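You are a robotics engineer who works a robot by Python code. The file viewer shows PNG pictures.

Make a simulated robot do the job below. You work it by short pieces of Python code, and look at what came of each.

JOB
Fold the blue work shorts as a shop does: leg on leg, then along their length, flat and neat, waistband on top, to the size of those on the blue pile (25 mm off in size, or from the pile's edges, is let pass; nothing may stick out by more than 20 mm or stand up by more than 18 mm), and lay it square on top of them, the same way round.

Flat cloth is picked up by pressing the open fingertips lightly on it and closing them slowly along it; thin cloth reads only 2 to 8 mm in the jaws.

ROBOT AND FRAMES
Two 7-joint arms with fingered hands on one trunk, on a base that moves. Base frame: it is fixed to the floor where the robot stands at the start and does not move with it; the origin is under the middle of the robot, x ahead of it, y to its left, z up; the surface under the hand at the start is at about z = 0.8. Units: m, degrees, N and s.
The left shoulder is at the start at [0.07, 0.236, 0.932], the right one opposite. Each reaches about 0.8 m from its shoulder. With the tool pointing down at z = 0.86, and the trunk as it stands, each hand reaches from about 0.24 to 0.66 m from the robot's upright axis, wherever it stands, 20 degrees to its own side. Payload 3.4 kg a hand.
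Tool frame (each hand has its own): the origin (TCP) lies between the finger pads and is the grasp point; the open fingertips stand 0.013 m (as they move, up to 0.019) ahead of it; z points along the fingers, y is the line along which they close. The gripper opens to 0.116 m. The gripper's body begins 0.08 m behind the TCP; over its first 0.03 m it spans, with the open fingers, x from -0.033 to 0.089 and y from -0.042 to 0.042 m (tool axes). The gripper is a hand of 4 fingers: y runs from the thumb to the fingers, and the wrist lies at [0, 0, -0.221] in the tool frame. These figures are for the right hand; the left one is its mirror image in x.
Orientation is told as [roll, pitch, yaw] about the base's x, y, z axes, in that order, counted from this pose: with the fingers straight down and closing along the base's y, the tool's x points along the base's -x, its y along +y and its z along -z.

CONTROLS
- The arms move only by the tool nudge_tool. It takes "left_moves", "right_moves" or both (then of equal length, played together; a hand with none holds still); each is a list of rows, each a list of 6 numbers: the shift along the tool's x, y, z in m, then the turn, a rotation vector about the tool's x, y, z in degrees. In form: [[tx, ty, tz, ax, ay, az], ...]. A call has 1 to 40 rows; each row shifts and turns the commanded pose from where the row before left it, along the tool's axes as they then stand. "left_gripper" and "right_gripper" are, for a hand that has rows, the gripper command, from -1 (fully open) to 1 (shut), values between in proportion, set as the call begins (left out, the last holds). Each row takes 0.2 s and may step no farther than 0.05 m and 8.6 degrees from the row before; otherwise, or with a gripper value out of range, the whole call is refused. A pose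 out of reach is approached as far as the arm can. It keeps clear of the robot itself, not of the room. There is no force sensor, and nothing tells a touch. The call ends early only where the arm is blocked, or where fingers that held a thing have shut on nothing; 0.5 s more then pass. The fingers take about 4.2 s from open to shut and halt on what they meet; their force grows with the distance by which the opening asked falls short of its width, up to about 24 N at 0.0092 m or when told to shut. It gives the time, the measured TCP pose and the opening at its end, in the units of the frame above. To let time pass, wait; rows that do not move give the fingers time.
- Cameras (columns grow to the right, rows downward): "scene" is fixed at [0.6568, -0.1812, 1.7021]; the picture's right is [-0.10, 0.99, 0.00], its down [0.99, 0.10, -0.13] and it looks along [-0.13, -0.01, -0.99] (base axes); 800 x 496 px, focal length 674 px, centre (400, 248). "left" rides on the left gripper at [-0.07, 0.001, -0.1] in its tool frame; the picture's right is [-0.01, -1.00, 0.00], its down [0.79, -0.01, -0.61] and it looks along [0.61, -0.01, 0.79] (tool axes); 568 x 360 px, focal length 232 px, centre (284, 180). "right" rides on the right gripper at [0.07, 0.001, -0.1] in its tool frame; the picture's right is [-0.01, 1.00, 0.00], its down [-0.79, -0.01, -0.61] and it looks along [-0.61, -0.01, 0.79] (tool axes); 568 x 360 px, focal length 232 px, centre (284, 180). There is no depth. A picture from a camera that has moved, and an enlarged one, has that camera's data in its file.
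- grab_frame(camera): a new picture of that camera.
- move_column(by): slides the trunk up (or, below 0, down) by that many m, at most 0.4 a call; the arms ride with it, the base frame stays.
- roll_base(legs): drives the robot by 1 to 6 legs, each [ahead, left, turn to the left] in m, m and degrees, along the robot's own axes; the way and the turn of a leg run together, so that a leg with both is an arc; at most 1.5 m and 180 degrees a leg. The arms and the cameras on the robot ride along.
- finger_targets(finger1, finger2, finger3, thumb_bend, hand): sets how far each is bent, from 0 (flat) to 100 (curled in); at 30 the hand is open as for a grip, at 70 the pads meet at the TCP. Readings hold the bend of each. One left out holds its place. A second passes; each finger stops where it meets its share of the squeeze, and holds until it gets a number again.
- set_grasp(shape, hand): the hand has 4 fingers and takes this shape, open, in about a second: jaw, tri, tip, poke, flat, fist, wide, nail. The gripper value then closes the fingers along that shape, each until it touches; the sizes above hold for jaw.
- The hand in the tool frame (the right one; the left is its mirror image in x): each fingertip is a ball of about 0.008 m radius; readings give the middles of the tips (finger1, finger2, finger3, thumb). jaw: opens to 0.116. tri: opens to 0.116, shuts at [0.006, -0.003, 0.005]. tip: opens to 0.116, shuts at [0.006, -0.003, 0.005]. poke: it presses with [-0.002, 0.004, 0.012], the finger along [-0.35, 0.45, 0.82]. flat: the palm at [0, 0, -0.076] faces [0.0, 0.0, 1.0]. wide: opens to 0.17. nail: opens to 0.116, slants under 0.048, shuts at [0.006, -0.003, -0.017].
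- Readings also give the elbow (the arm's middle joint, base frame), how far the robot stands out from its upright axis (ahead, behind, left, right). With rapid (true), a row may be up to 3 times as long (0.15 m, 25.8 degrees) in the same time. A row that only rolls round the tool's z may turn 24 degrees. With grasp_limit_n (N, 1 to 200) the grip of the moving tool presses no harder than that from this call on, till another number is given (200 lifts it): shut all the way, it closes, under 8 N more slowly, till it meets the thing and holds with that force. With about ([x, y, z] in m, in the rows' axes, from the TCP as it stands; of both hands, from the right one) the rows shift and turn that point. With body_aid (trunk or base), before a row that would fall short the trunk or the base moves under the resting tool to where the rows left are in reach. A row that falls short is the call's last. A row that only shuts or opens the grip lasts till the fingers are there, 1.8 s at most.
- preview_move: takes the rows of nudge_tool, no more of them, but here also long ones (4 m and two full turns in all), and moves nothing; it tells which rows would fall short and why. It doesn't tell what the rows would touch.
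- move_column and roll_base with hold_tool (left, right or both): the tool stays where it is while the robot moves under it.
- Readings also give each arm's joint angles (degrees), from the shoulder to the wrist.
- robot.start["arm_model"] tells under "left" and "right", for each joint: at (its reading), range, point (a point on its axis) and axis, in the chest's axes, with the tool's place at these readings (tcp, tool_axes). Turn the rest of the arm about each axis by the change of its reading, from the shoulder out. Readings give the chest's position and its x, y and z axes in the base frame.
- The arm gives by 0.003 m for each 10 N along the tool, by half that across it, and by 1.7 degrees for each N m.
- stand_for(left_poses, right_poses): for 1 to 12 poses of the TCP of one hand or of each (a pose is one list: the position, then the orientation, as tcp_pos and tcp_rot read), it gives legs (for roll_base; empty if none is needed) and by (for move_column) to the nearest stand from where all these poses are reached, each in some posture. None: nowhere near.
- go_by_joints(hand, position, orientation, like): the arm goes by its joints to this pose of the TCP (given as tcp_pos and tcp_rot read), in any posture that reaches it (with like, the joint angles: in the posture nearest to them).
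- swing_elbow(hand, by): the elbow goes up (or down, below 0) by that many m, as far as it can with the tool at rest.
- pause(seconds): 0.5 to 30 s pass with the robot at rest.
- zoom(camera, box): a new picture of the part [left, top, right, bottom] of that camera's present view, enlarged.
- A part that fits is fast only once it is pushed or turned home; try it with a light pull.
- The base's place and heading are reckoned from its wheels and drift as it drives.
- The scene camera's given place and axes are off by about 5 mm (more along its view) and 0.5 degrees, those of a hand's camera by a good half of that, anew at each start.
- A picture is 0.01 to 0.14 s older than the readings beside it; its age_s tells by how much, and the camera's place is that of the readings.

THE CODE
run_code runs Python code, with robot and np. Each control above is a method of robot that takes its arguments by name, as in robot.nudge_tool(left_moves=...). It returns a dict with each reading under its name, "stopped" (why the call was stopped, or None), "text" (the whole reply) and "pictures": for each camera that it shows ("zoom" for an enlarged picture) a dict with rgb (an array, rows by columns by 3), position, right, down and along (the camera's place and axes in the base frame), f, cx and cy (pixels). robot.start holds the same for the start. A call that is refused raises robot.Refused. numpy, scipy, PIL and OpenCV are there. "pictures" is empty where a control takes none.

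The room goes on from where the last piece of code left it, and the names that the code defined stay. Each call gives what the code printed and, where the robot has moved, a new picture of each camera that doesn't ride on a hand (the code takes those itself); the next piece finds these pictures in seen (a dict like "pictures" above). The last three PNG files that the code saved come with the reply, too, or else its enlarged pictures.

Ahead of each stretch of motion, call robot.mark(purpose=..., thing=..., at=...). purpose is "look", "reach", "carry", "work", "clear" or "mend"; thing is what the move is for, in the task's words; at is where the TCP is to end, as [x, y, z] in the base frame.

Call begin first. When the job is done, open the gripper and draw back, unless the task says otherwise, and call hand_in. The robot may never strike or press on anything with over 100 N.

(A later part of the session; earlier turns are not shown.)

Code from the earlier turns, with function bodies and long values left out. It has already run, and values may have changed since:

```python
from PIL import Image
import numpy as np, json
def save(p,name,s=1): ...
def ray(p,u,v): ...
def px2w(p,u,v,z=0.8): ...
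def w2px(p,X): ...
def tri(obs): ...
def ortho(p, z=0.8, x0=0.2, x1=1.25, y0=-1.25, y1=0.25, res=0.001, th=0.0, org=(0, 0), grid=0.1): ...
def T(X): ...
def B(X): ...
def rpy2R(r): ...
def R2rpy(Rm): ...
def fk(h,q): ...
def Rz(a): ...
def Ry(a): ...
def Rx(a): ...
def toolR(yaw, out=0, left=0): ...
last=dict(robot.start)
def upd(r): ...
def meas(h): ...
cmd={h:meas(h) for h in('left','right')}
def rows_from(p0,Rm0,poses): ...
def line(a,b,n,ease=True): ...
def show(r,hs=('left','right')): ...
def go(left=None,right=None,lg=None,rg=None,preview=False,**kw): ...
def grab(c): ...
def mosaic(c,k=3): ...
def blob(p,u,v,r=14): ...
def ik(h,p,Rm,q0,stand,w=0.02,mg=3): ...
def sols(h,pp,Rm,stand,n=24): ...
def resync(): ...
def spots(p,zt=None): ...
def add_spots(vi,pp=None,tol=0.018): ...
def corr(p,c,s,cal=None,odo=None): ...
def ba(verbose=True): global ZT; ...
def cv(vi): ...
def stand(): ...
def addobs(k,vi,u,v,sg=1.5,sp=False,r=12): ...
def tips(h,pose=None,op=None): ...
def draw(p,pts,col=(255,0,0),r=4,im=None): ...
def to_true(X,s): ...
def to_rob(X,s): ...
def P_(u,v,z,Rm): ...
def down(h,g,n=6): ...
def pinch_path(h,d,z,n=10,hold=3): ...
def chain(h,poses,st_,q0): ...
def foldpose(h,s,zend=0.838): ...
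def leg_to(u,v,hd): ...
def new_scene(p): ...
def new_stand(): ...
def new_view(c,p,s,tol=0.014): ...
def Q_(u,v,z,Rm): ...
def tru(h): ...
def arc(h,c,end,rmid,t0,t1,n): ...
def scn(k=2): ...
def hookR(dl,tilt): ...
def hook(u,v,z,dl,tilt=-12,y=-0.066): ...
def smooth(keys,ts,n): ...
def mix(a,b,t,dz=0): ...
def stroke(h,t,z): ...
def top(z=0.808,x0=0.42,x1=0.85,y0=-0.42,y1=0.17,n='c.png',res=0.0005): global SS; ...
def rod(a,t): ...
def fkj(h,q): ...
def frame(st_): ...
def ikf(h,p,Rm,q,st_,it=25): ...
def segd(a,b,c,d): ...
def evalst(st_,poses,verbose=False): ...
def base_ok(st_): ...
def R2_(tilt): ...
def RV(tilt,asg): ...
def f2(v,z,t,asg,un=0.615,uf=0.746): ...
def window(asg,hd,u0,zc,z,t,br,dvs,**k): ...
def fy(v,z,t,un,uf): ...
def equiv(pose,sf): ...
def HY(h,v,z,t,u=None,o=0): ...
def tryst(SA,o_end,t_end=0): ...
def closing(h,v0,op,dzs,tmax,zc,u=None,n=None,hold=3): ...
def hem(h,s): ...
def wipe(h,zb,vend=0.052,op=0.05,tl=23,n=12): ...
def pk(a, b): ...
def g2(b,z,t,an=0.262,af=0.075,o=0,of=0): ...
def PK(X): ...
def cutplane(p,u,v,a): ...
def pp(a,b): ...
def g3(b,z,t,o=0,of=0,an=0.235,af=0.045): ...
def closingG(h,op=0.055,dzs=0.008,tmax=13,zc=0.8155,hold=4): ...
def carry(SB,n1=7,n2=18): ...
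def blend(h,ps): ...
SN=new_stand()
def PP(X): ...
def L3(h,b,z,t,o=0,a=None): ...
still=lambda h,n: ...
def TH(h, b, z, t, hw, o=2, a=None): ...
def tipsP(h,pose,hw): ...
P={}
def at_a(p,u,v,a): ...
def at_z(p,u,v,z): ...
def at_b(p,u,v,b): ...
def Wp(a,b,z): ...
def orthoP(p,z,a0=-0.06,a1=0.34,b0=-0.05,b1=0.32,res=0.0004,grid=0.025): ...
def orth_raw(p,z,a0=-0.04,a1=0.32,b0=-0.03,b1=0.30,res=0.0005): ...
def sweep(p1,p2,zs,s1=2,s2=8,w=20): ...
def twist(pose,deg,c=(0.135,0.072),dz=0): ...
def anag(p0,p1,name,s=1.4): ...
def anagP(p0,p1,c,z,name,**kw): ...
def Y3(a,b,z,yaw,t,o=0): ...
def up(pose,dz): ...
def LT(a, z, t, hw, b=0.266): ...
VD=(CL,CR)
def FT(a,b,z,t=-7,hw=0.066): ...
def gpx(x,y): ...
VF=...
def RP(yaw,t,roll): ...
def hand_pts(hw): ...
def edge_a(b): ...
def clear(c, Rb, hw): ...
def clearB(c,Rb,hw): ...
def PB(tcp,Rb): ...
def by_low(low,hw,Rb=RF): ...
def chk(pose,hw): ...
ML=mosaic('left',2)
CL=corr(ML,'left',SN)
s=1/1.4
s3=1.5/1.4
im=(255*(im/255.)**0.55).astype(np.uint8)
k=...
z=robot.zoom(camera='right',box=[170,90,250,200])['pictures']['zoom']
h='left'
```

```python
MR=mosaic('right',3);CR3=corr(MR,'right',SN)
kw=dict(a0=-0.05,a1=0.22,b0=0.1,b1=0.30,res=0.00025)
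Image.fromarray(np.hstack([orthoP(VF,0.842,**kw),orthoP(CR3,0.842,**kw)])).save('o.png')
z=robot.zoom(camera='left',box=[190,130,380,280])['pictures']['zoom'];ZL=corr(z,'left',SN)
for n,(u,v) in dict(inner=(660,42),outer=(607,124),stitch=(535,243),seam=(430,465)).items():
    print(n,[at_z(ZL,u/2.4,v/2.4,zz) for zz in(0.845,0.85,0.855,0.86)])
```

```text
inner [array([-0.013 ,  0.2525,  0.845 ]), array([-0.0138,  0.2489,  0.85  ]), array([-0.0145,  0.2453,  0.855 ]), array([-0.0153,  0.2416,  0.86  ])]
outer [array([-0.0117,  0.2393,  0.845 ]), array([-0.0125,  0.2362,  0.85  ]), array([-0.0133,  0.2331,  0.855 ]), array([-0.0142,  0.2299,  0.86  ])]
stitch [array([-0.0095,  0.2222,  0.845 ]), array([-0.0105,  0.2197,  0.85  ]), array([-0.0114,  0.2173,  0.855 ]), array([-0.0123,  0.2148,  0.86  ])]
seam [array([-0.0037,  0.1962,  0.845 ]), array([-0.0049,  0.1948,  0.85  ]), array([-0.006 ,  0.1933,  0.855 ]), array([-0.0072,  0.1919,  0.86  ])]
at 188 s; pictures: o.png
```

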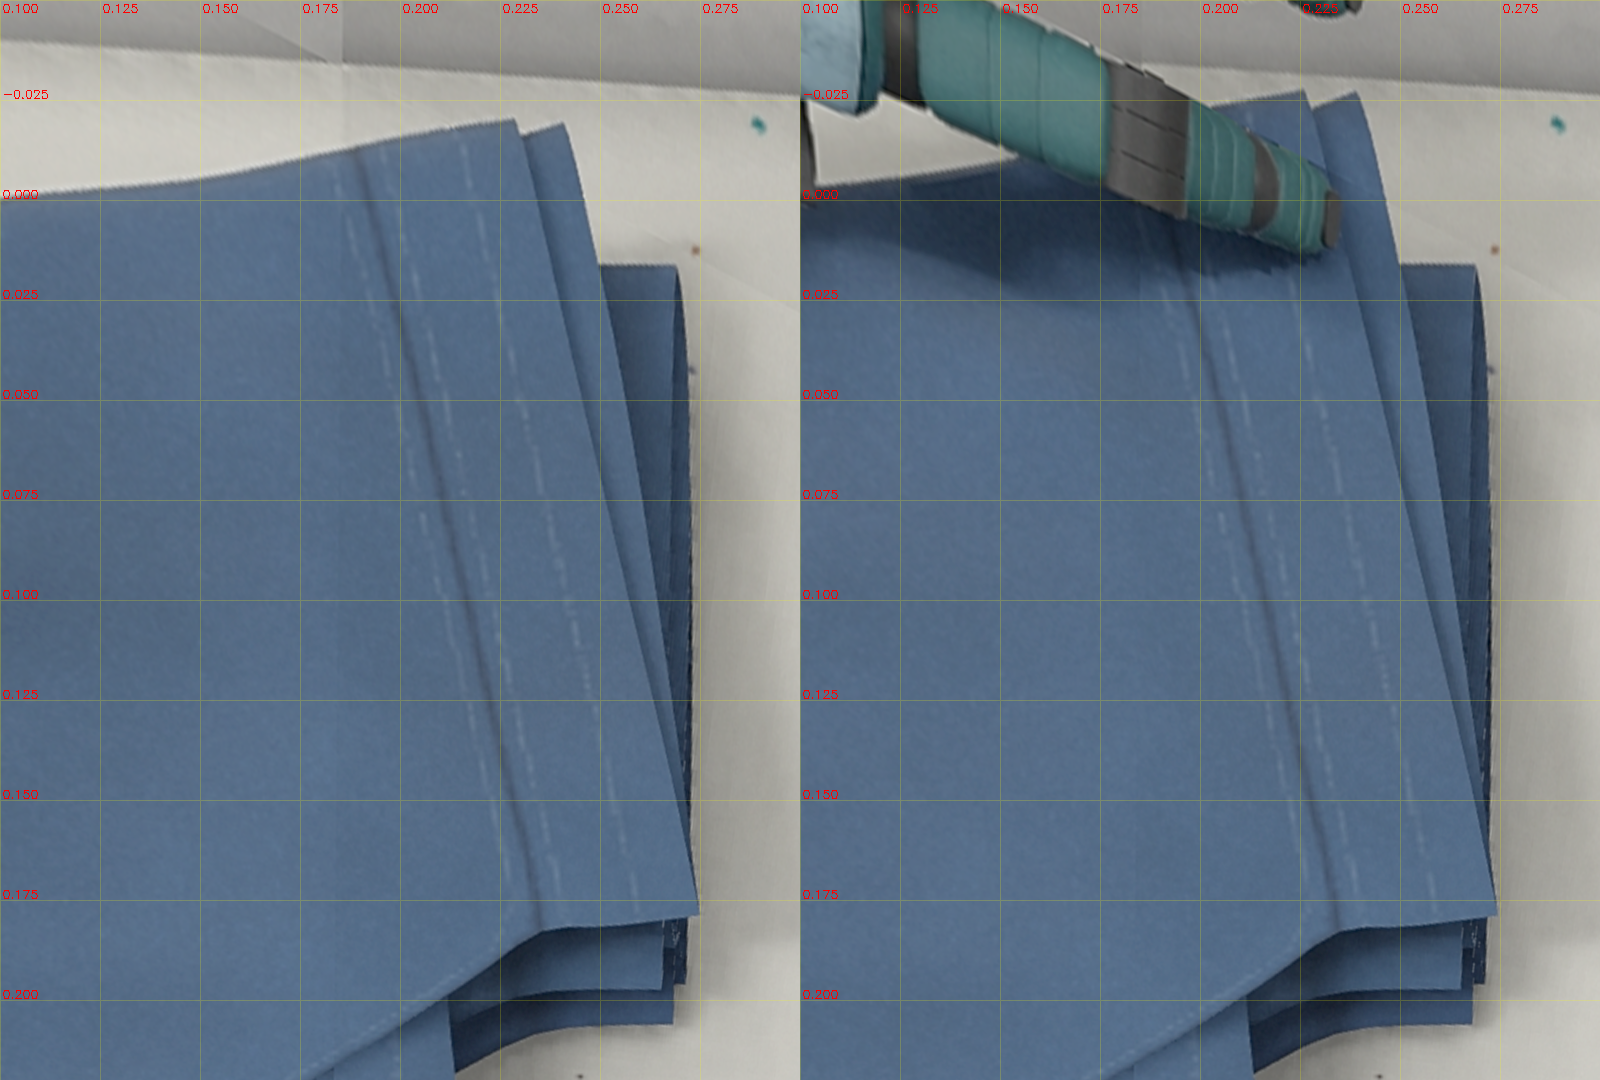

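```python
G2=by_low((-0.006,0.210,0.842),0.0105)
P['left']=smooth([cmd['left'],cmd['left'],G2,G2],[0,0.15,1.3,1.6],8)
r=go(left=P['left'],lg=1,grasp_limit_n=10)
z=robot.zoom(camera='left',box=[190,130,380,280])['pictures']['zoom'];z['rgb']=(255*(z['rgb']/255.)**0.6).astype(np.uint8);save(z,'zl.png',2.4)
h='left';print([PP(to_true(t,SN)) for t in tips(h)])
```

```text
t 191.0 stopped None
left T [ 1.0613 -0.6448  0.8634] err mm [-0.2  1.8  0.7] rot err [-0.1  0.1 -0.1] open 0.0 bend [70.0, 69.0, 68.0, 70.0] q [72.5, 25.3, -80.5, 61.8, -81.7, 30.9, -82.0] elbow [ 0.8114 -0.2326  1.027 ]
right T [ 0.7739 -0.6936  1.0607] err mm [-0.3  1.4  0.7] rot err [ 0.1  0.1 -0. ] open 0.1152 bend [29.0, 30.0, 30.0, 31.0] q [134.8, 46.7, -106.2, 119.4, 104.1, -76.1, -125.1] elbow [ 0.4554 -0.8923  1.241 ]
base T [ 0.3982 -0.4275] -20.799999999999997 chest [0.2849, -0.5091, 1.1001] [0.0022, -0.0019, 1.0]
[array([-0.0292,  0.2224,  0.8699]), array([-0.0039,  0.2099,  0.8432]), array([0.0081, 0.2197, 0.8528]), array([-0.0208,  0.2265,  0.875 ])]
at 192 s; pictures: scene, zl.png
```

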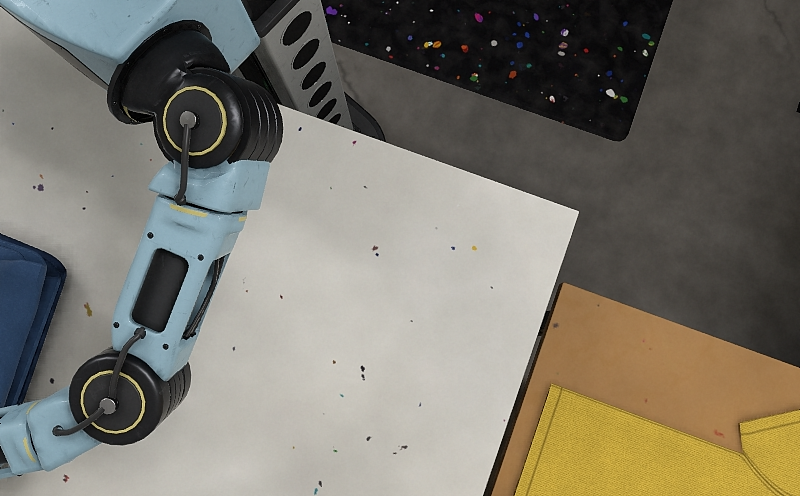

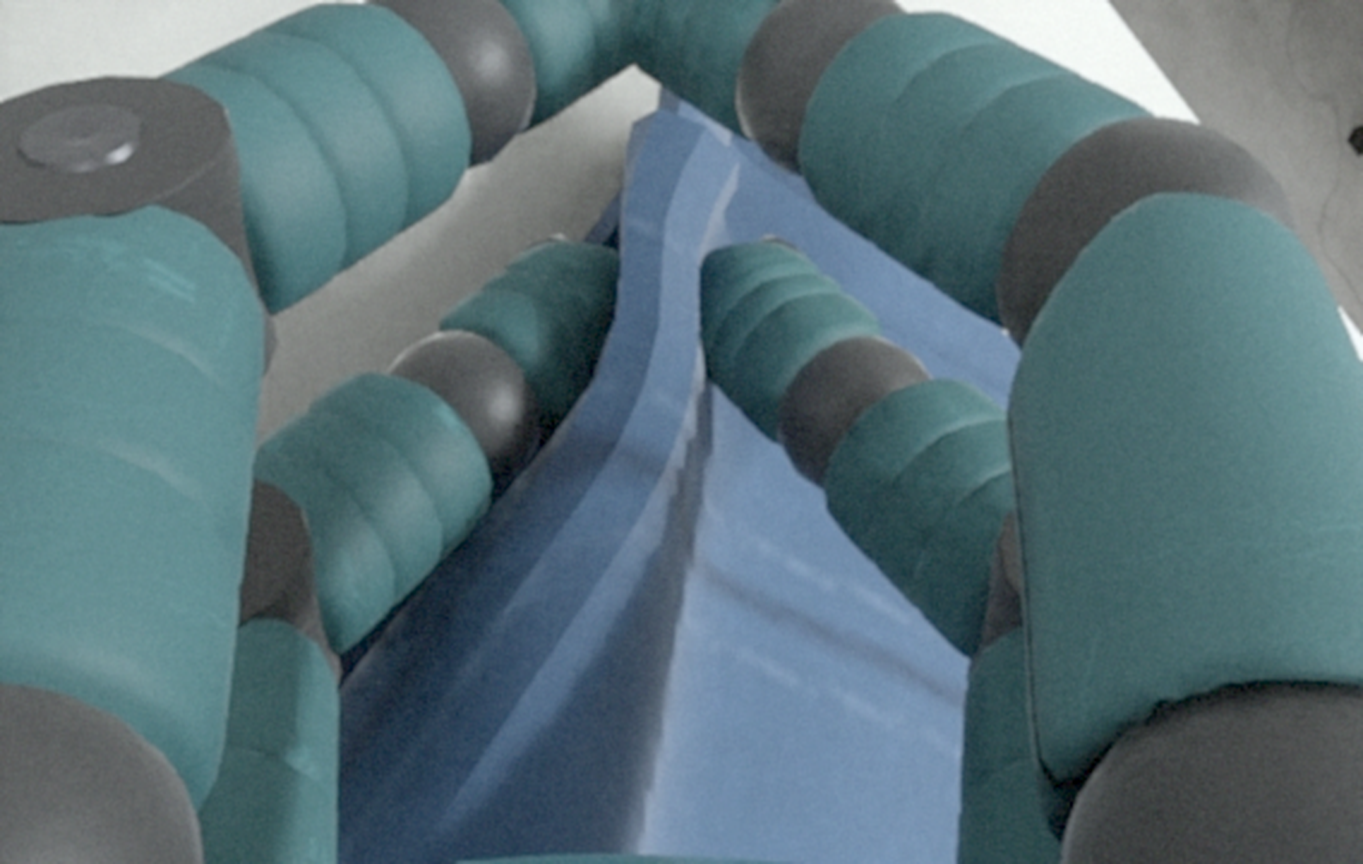

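```python
G3=by_low((0.001,0.230,0.8435),0.0105)
P['left']=smooth([cmd['left'],by_low((-0.003,0.220,0.8435),0.0105),G3],[0,0.7,1.4],7)
robot.mark(purpose='work',thing='waistband of the blue work shorts, square on the pile',at=[float(x) for x in G3[0]])
r=go(left=P['left'])
z=robot.zoom(camera='right',box=[130,40,430,260])['pictures']['zoom'];ZR=corr(z,'right',SN)
kw=dict(a0=-0.05,a1=0.32,b0=-0.03,b1=0.30,res=0.0004)
Image.fromarray(np.hstack([orthoP(CR3,0.844,**kw),orthoP(ZR,0.844,**kw)])).save('o.png')
z=robot.zoom(camera='left',box=[190,130,380,280])['pictures']['zoom'];z['rgb']=(255*(z['rgb']/255.)**0.6).astype(np.uint8);save(z,'zl.png',1.6)
```

```text
t 194.2 stopped None
left T [ 1.056  -0.6644  0.865 ] err mm [-0.3  2.7  0.8] rot err [-0.   0.  -0.1] open 0.0 bend [70.0, 69.0, 68.0, 70.0] q [73.4, 22.0, -81.5, 59.6, -83.1, 30.4, -79.9] elbow [ 0.8111 -0.2481  1.029 ]
right T [ 0.774  -0.6933  1.0607] err mm [-0.2  1.7  0.7] rot err [ 0.1  0.1 -0. ] open 0.1152 bend [29.0, 30.0, 30.0, 31.0] q [134.8, 46.7, -106.2, 119.4, 104.1, -76.1, -125.1] elbow [ 0.4554 -0.8923  1.241 ]
base T [ 0.3982 -0.4275] -20.799999999999997 chest [0.285, -0.5089, 1.1001] [0.0023, -0.0018, 1.0]
at 196 s; pictures: scene, o.png, zl.png
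```

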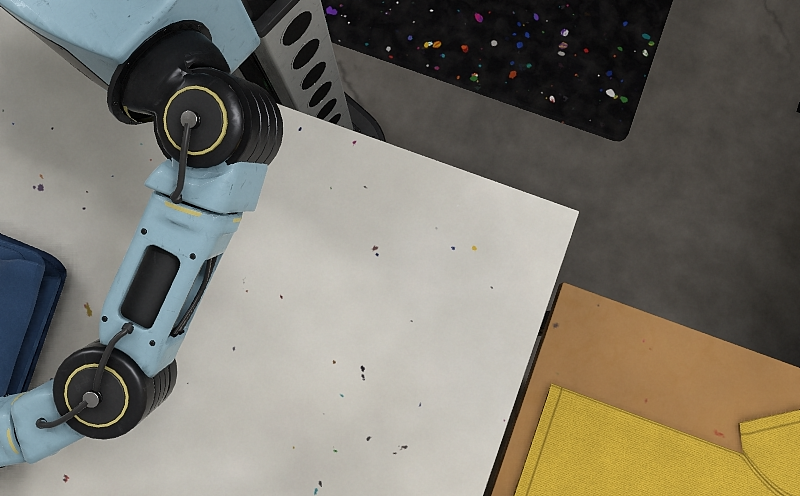

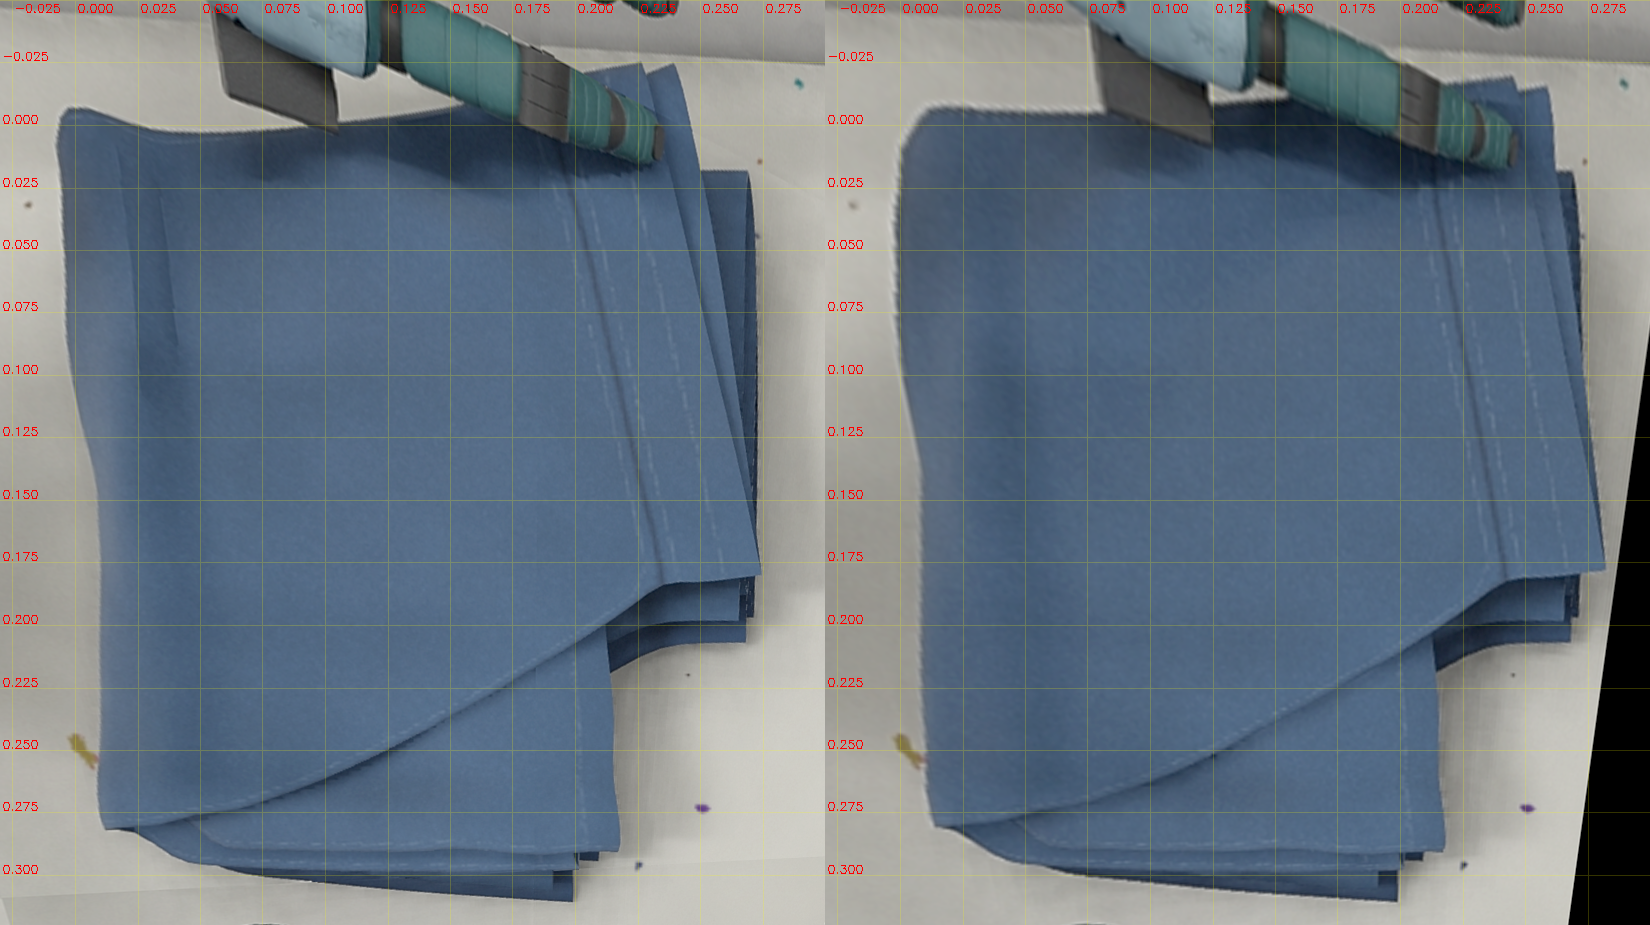

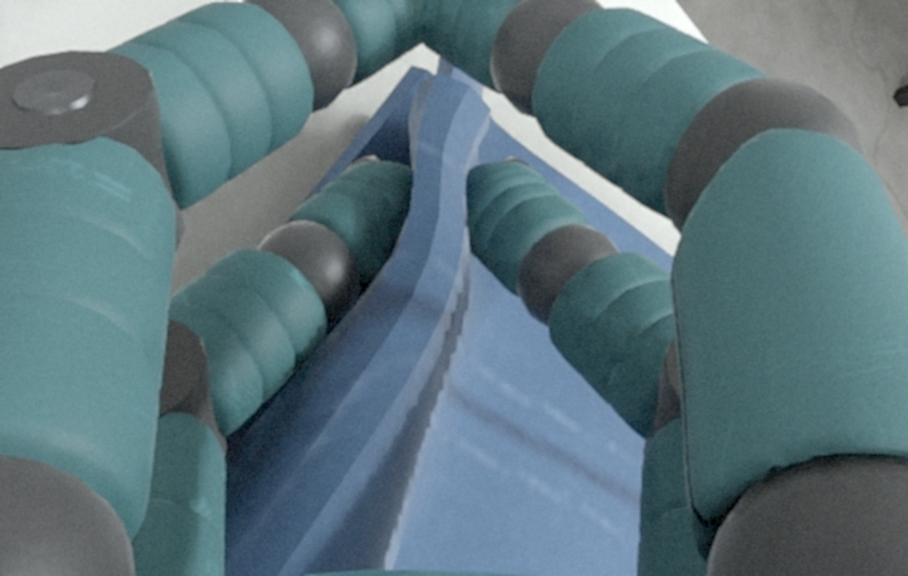

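```python
G4=by_low((-0.0045,0.2265,0.8415),0.017)
P['left']=smooth([cmd['left'],G4],[0,1],5)
robot.mark(purpose='clear',thing='far waistband corner of the blue work shorts',at=[float(x) for x in by_low((-0.0225,0.225,0.865),0.017)[0]])
r=go(left=P['left'],lg=0.69)
if last['left_opening']>0.012:
    k=[cmd['left'],by_low((-0.014,0.226,0.8405),0.017),by_low((-0.0205,0.225,0.834),0.017),by_low((-0.0225,0.225,0.8295),0.017),by_low((-0.0235,0.225,0.836),0.017),by_low((-0.0235,0.224,0.868),0.017)]
    P['left']=smooth(k,[0,0.5,0.9,1.4,1.8,2.6],13)
    r=go(left=P['left'])
MR=mosaic('right',3);CR4=corr(MR,'right',SN);ML=mosaic('left',2);save(ML,'l.png',1.2)
Image.fromarray(orthoP(CR4,0.844,**kw)).save('o.png')
```

```text
t 198.6 stopped None
left T [ 1.0567 -0.6652  0.8658] err mm [-0.5  1.6  0.5] rot err [-0.1  0.1 -0.1] open 0.0176 bend [64.0, 63.0, 63.0, 64.0] q [73.4, 21.8, -81.3, 59.4, -83.0, 30.4, -80.0] elbow [ 0.8114 -0.2491  1.029 ]
right T [ 0.774  -0.6936  1.0606] err mm [-0.2  1.4  0.6] rot err [ 0.1  0.1 -0. ] open 0.1152 bend [29.0, 30.0, 30.0, 31.0] q [134.8, 46.7, -106.2, 119.4, 104.1, -76.1, -125.0] elbow [ 0.4554 -0.8923  1.241 ]
base T [ 0.3982 -0.4275] -20.799999999999997 chest [0.2851, -0.5092, 1.1001] [0.0024, -0.002, 1.0]
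t 201.7 stopped None
left T [ 1.0757 -0.6604  0.8921] err mm [-0.2  2.3  0.3] rot err [-0.  0.  0.] open 0.0172 bend [64.0, 64.0, 64.0, 64.0] q [75.5, 20.5, -78.4, 54.7, -79.9, 34.9, -84.4] elbow [ 0.8131 -0.2559  1.039 ]
right T [ 0.774  -0.6936  1.0607] err mm [-0.2  1.4  0.7] rot err [ 0.1  0.1 -0. ] open 0.1152 bend [29.0, 30.0, 30.0, 31.0] q [134.8, 46.7, -106.2, 119.4, 104.1, -76.1, -125.0] elbow [ 0.4554 -0.8923  1.241 ]
base T [ 0.3982 -0.4275] -20.799999999999997 chest [0.2851, -0.5091, 1.1001] [0.0023, -0.002, 1.0]
at 202 s; pictures: scene, l.png, o.png
```

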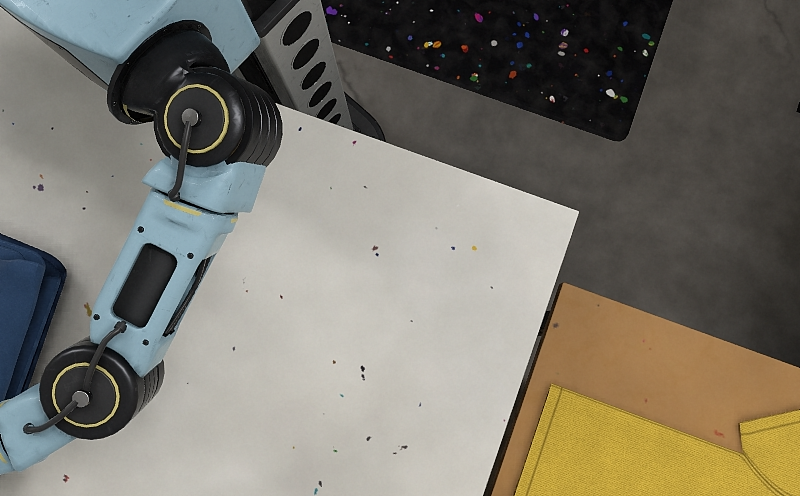

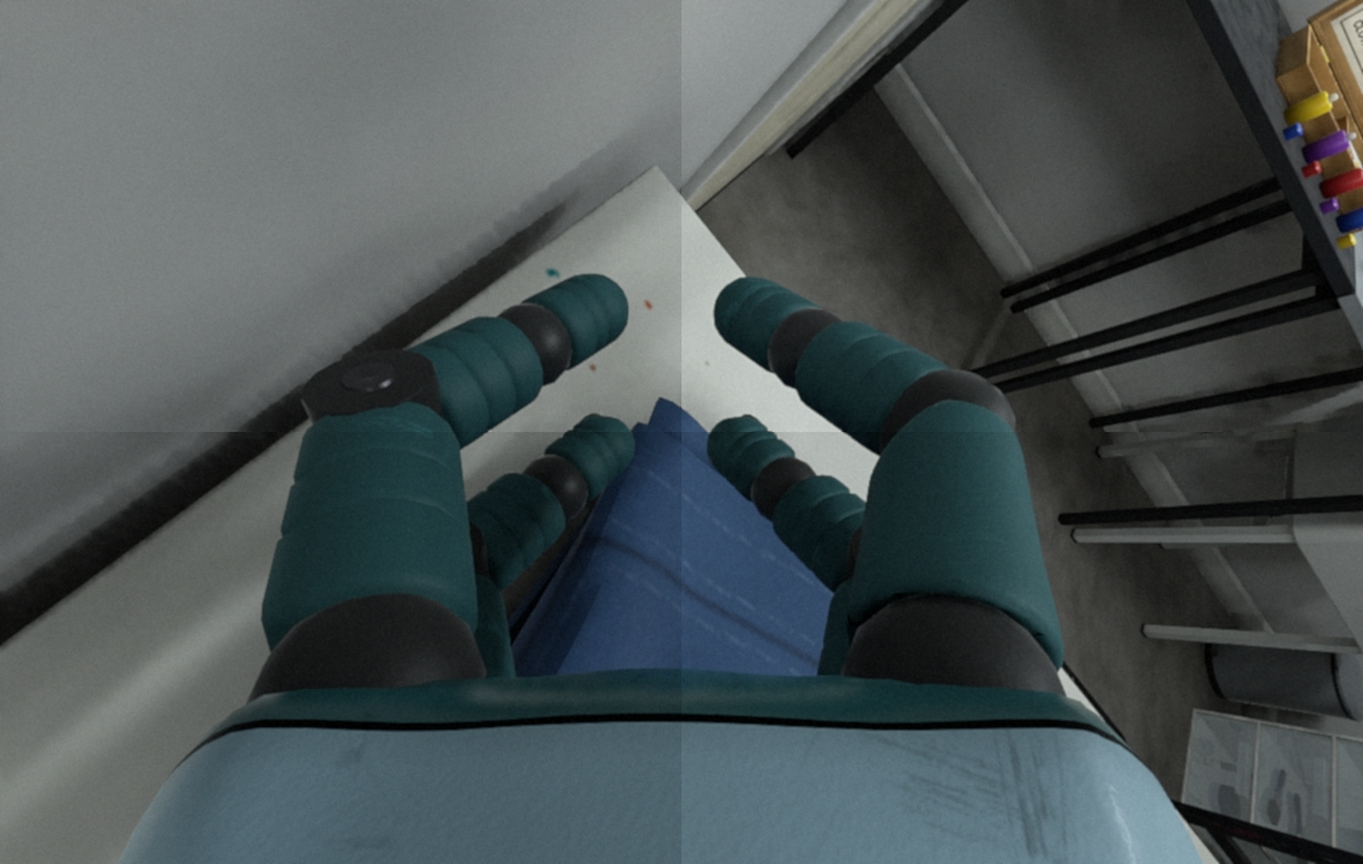

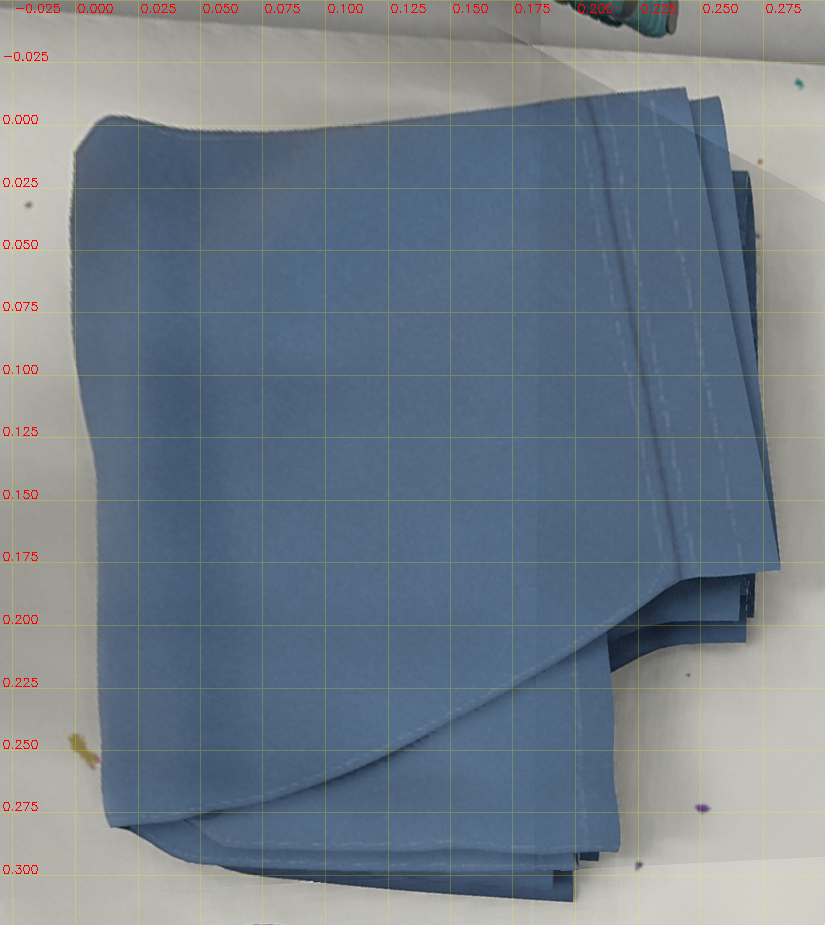

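```python
k=[cmd['left'],PB((0.005,0.20,0.935),RP(11,-46,42)),PB((0.03,0.14,0.95),RP(4,-22,16)),Y3(0.030,0.095,0.95,0,-7)]
P['left']=smooth(k,[0,0.8,1.9,3.0],15)
print([chk(q,min(0.066,0.017+i*0.2*0.014))[1]['wall'][0] for i,q in enumerate(P['left'])])
robot.mark(purpose='reach',thing='fold of the blue work shorts',at=[float(x) for x in P['left'][-1][0]])
r=go(left=P['left'],lg=-1)
ML=mosaic('left',3);MR=mosaic('right',3);CL=corr(ML,'left',SN);CR=corr(MR,'right',SN);VG=(CL,CR)
def table(p1,p2):
    H,C=sweep(p1,p2,np.arange(0.82,0.875,0.001),w=14)
    bs=[0.01,0.02,0.03,0.04,0.06,0.09,0.12,0.15,0.18,0.21,0.23,0.25]
    print('      ',' '.join('%7.2f'%b for b in bs))
    for a in np.arange(0.0,0.30,0.02):
        print('%5.2f '%a,' '.join('%4.0f/%2.0f'%(H[int((a+0.04)/0.0005),int((b+0.03)/0.0005)]*1000,C[int((a+0.04)/0.0005),int((b+0.03)/0.0005)]*99) for b in bs))
table(CL,CR)
Image.fromarray(np.hstack([orthoP(CL,0.846),orthoP(CR,0.846)])).save('o.png');save(ML,'l.png')
```

```text
[0.014, 0.0183, 0.022, 0.0247, 0.0278, 0.0309, 0.0336, 0.0357, 0.0364, 0.0372, 0.0388, 0.04, 0.0404, 0.0394, 0.0365]
t 205.3 stopped None
left T [ 1.01   -0.5267  0.9511] err mm [-0.4  1.9  1.1] rot err [-0.1  0.1  0.1] open 0.116 bend [30.0, 30.0, 30.0, 30.0] q [100.7, 20.0, -95.2, 56.0, -77.6, 87.9, -27.9] elbow [ 0.8162 -0.2603  1.145 ]
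right T [ 0.7741 -0.6935  1.0606] err mm [-0.1  1.5  0.6] rot err [ 0.1  0.1 -0. ] open 0.1152 bend [29.0, 30.0, 30.0, 31.0] q [135.4, 46.6, -106.6, 119.2, 104.6, -75.9, -125.3] elbow [ 0.4552 -0.8914  1.241 ]
base T [ 0.3982 -0.4275] -20.799999999999997 chest [0.2851, -0.5091, 1.0984] [0.0024, -0.002, 1.0]
          0.01    0.02    0.03    0.04    0.06    0.09    0.12    0.15    0.18    0.21    0.23    0.25
 0.00   842/39  840/30  837/47  837/69  836/71  872/66  869/65  866/57  870/43  861/35  833/24  842/53
 0.02   845/53  868/24  868/27  859/29  867/33  860/29  859/31  872/69  871/44  846/66  844/60  842/52
 0.04   863/40  863/46  839/28  850/24  827/19  866/49  869/37  872/35  873/39  843/78  842/49  824/45
 0.06   853/46  856/46  857/28  857/26  850/27  869/35  869/23  845/31  846/29  842/58  839/36  875/11
 0.08   850/82  850/45  875/30  857/43  851/59  846/36  845/57  845/62  846/45  841/73  840/57  843/17
 0.10   840/37  871/55  871/53  861/28  849/59  845/54  845/47  846/54  846/44  841/76  841/79  851/23
 0.12   867/25  867/40  868/23  856/37  849/56  845/54  844/59  846/50  845/45  842/48  824/52  862/15
 0.14   859/14  855/33  855/41  856/40  848/45  845/37  845/62  845/38  846/29  830/26  832/38  862/24
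 0.16   829/19  851/47  853/51  855/49  847/45  845/41  845/55  845/65  845/42  844/34  832/63  856/39
 0.18   856/18  852/41  850/43  853/40  855/32  845/62  844/47  845/57  846/43  832/28  862/25  852/13
 0.20   823/13  860/20  861/27  861/17  846/39  845/51  845/60  845/43  843/29  833/40  833/61  852/14
 0.22   832/21  823/11  835/22  851/20  845/34  844/32  834/26  844/55  844/78  833/36  834/64  863/45
 0.24   831/23  849/43  851/52  852/45  850/53  821/34  842/46  844/64  872/34  833/73  832/55  826/58
 0.26   845/68  846/79  853/63  854/40  850/66  842/68  834/55  843/60  872/54  836/74  858/48  825/47
 0.28   848/86  848/65  845/28  854/31  867/65  846/52  867/46  871/50  875/48  874/59  857/38  820/37
at 205 s; pictures: scene, o.png, l.png
```

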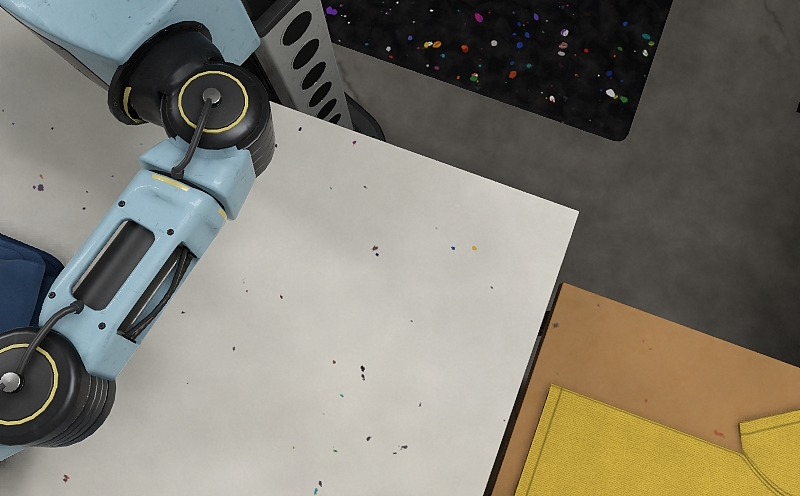

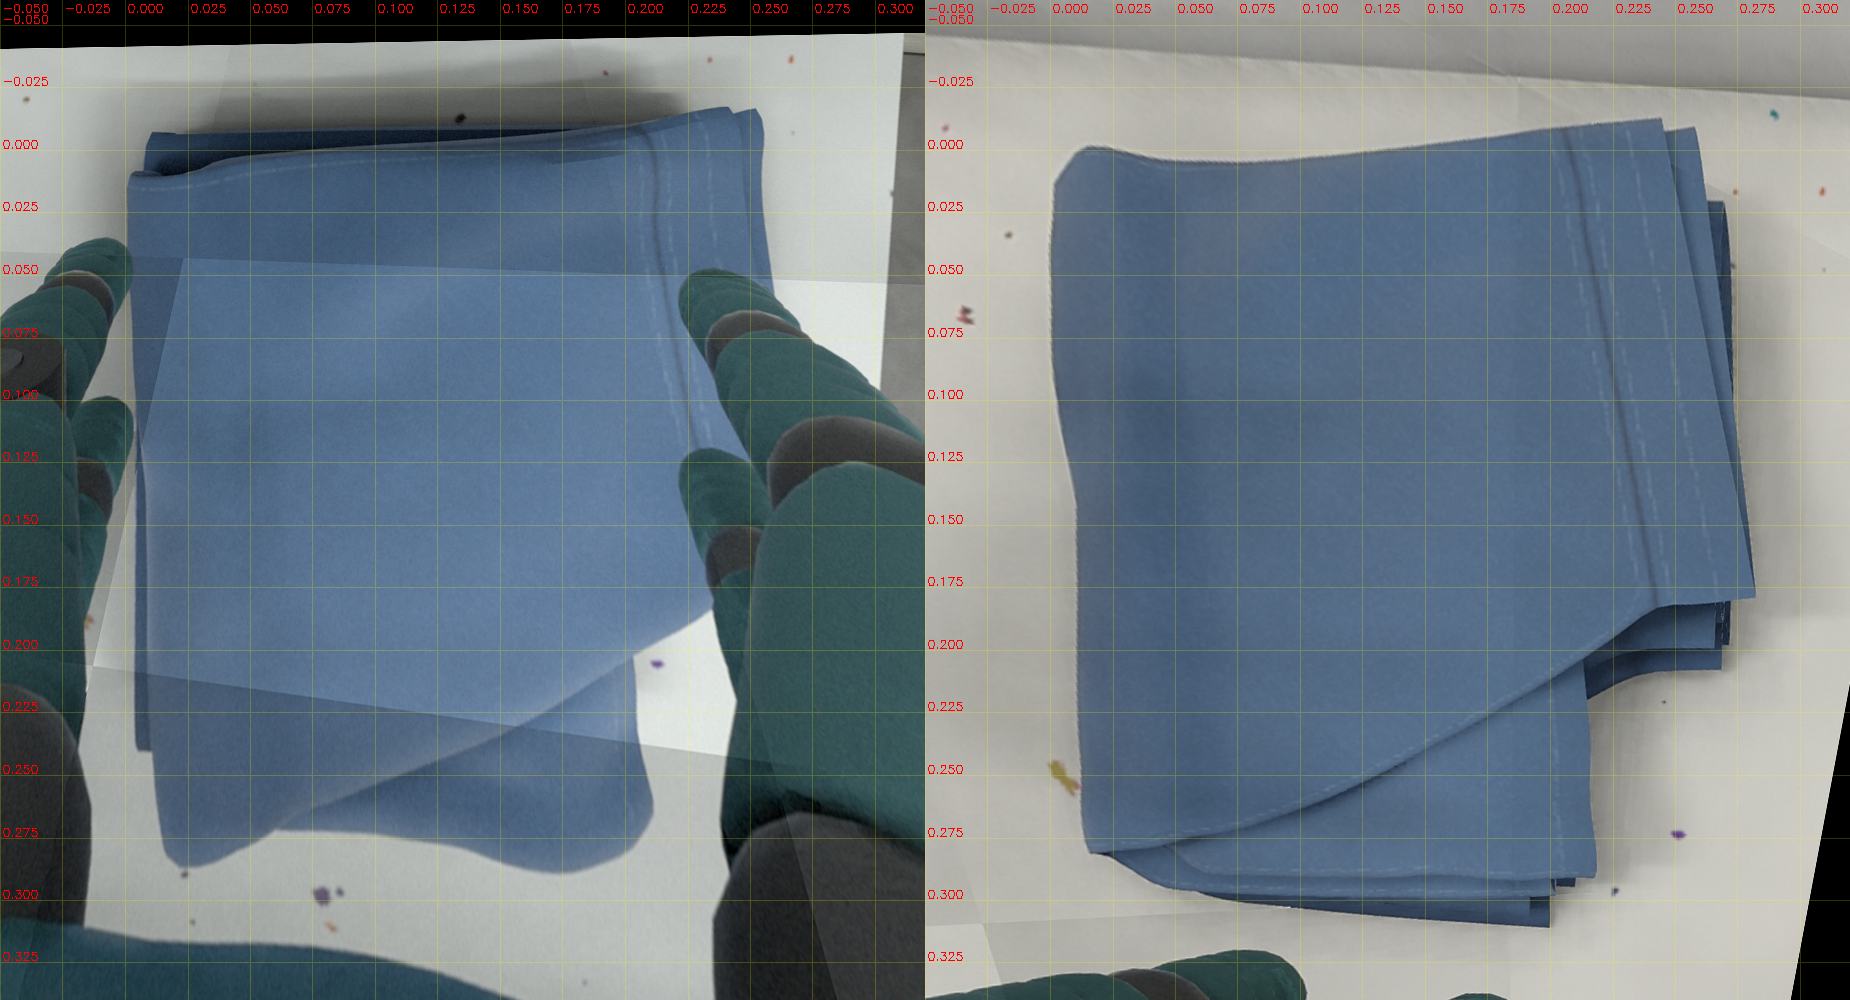

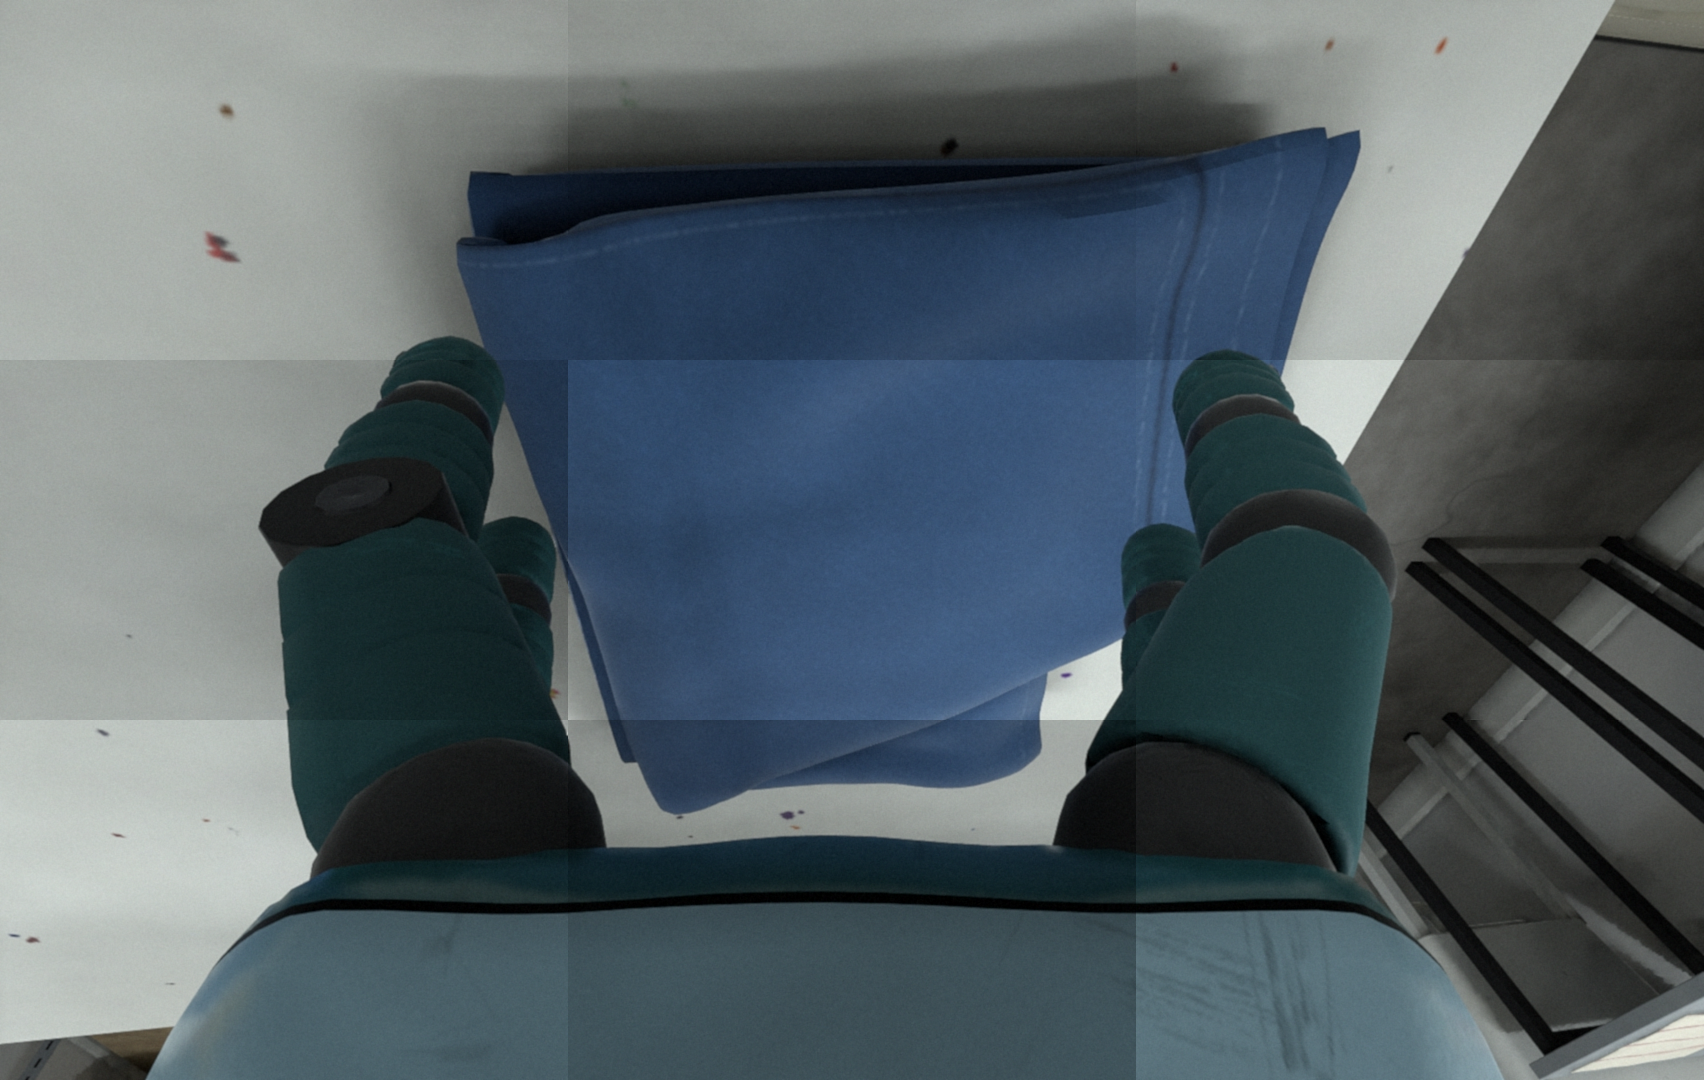

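```python
k=[cmd['left'],FT(0.17,0.034,0.895),FT(0.215,0.031,0.860),FT(0.212,0.026,0.8478),FT(0.14,0.023,0.8472),FT(0.07,0.018,0.8472),FT(0.046,0.0165,0.8475),FT(0.043,0.016,0.865),FT(0.034,0.0,0.925),Y3(0.030,0.05,0.985,0,-7)]
P['left']=smooth(k,[0,1.0,1.6,2.2,3.3,4.4,5.0,5.4,6.1,6.8],34)
r=go(left=P['left'],preview=True)
if 'every row is in reach' in r['text']:
    robot.mark(purpose='work',thing='fold of the blue work shorts, flat',at=[float(x) for x in FT(0.046,0.0165,0.8475)[0]])
    r=go(left=P['left'])
    ML=mosaic('left',3);MR=mosaic('right',3);CL=corr(ML,'left',SN);CR=corr(MR,'right',SN);VH=(CL,CR)
    table(CL,CR)
    Image.fromarray(np.hstack([orthoP(CL,0.846),orthoP(CR,0.846)])).save('o.png')
    im=(255*(MR['rgb'][0:950,400:1300]/255.)**0.65).astype(np.uint8);Image.fromarray(im).rotate(-90,expand=True).resize((1520,1440),Image.LANCZOS).save('g.png')
```

```text
every row is in reach
left fingertips at the last pose, as now bent (base frame): [[0.889, -0.65, 0.972], [0.851, -0.644, 0.972], [0.831, -0.773, 0.988], [0.867, -0.779, 0.988]]
t 212.6 stopped None
left T [ 1.0062 -0.4814  0.986 ] err mm [-0.3  2.4  1. ] rot err [-0.  -0.   0.1] open 0.1156 bend [30.0, 30.0, 30.0, 30.0] q [104.0, 28.9, -93.2, 64.8, -77.2, 92.1, -27.4] elbow [ 0.8145 -0.2164  1.158 ]
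right T [ 0.7741 -0.6933  1.0607] err mm [-0.1  1.7  0.7] rot err [ 0.1  0.1 -0. ] open 0.1152 bend [29.0, 30.0, 30.0, 31.0] q [135.4, 46.6, -106.6, 119.2, 104.6, -75.9, -125.3] elbow [ 0.4552 -0.8914  1.241 ]
base T [ 0.3982 -0.4275] -20.799999999999997 chest [0.2851, -0.5088, 1.0984] [0.0024, -0.0017, 1.0]
          0.01    0.02    0.03    0.04    0.06    0.09    0.12    0.15    0.18    0.21    0.23    0.25
 0.00   842/45  856/40  874/61  873/68  871/75  871/75  870/76  868/73  866/60  860/26  823/27  843/43
 0.02   844/78  843/31  873/23  821/17  872/20  870/29  822/30  871/43  844/34  845/69  844/58  842/53
 0.04   843/75  861/27  860/42  862/32  850/50  846/47  845/33  847/45  869/27  843/87  842/76  841/45
 0.06   842/67  826/30  820/35  822/44  861/33  845/36  845/35  846/45  833/18  842/40  841/31  857/28
 0.08   840/42  839/29  820/14  861/31  848/57  845/69  845/46  846/38  858/30  822/14  826/ 9  856/43
 0.10   855/27  852/35  854/23  855/38  848/50  845/54  845/47  846/48  838/35  820/35  827/20  828/ 4
 0.12   854/39  852/42  853/24  848/24  847/47  845/40  844/46  845/36  846/27  830/15  837/39  842/13
 0.14   850/34  850/42  852/26  853/25  846/25  845/33  844/49  845/52  846/35  836/17  820/33  820/11
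 0.16   849/43  848/56  848/33  845/37  846/49  846/32  845/45  846/54  860/45  823/33  822/58  847/27
 0.18   848/42  848/52  824/33  851/49  846/36  845/37  845/44  845/43  825/27  847/21  835/21  826/20
 0.20   847/41  847/48  847/21  851/27  845/36  845/41  846/37  854/19  874/25  846/46  835/35  826/11
 0.22   847/32  847/38  865/21  850/25  847/52  846/18  853/31  852/75  851/57  849/34  867/29  870/23
 0.24   847/43  847/50  863/16  867/24  860/35  851/68  852/65  852/74  851/34  832/72  830/41  832/24
 0.26   850/58  859/38  859/48  859/50  850/50  842/39  865/46  841/61  843/50  836/78  834/57  871/54
 0.28   848/70  846/38  837/31  872/26  844/33  845/44  845/48  850/47  847/33  861/59  863/36  862/44
at 213 s; pictures: scene, o.png, g.png
```

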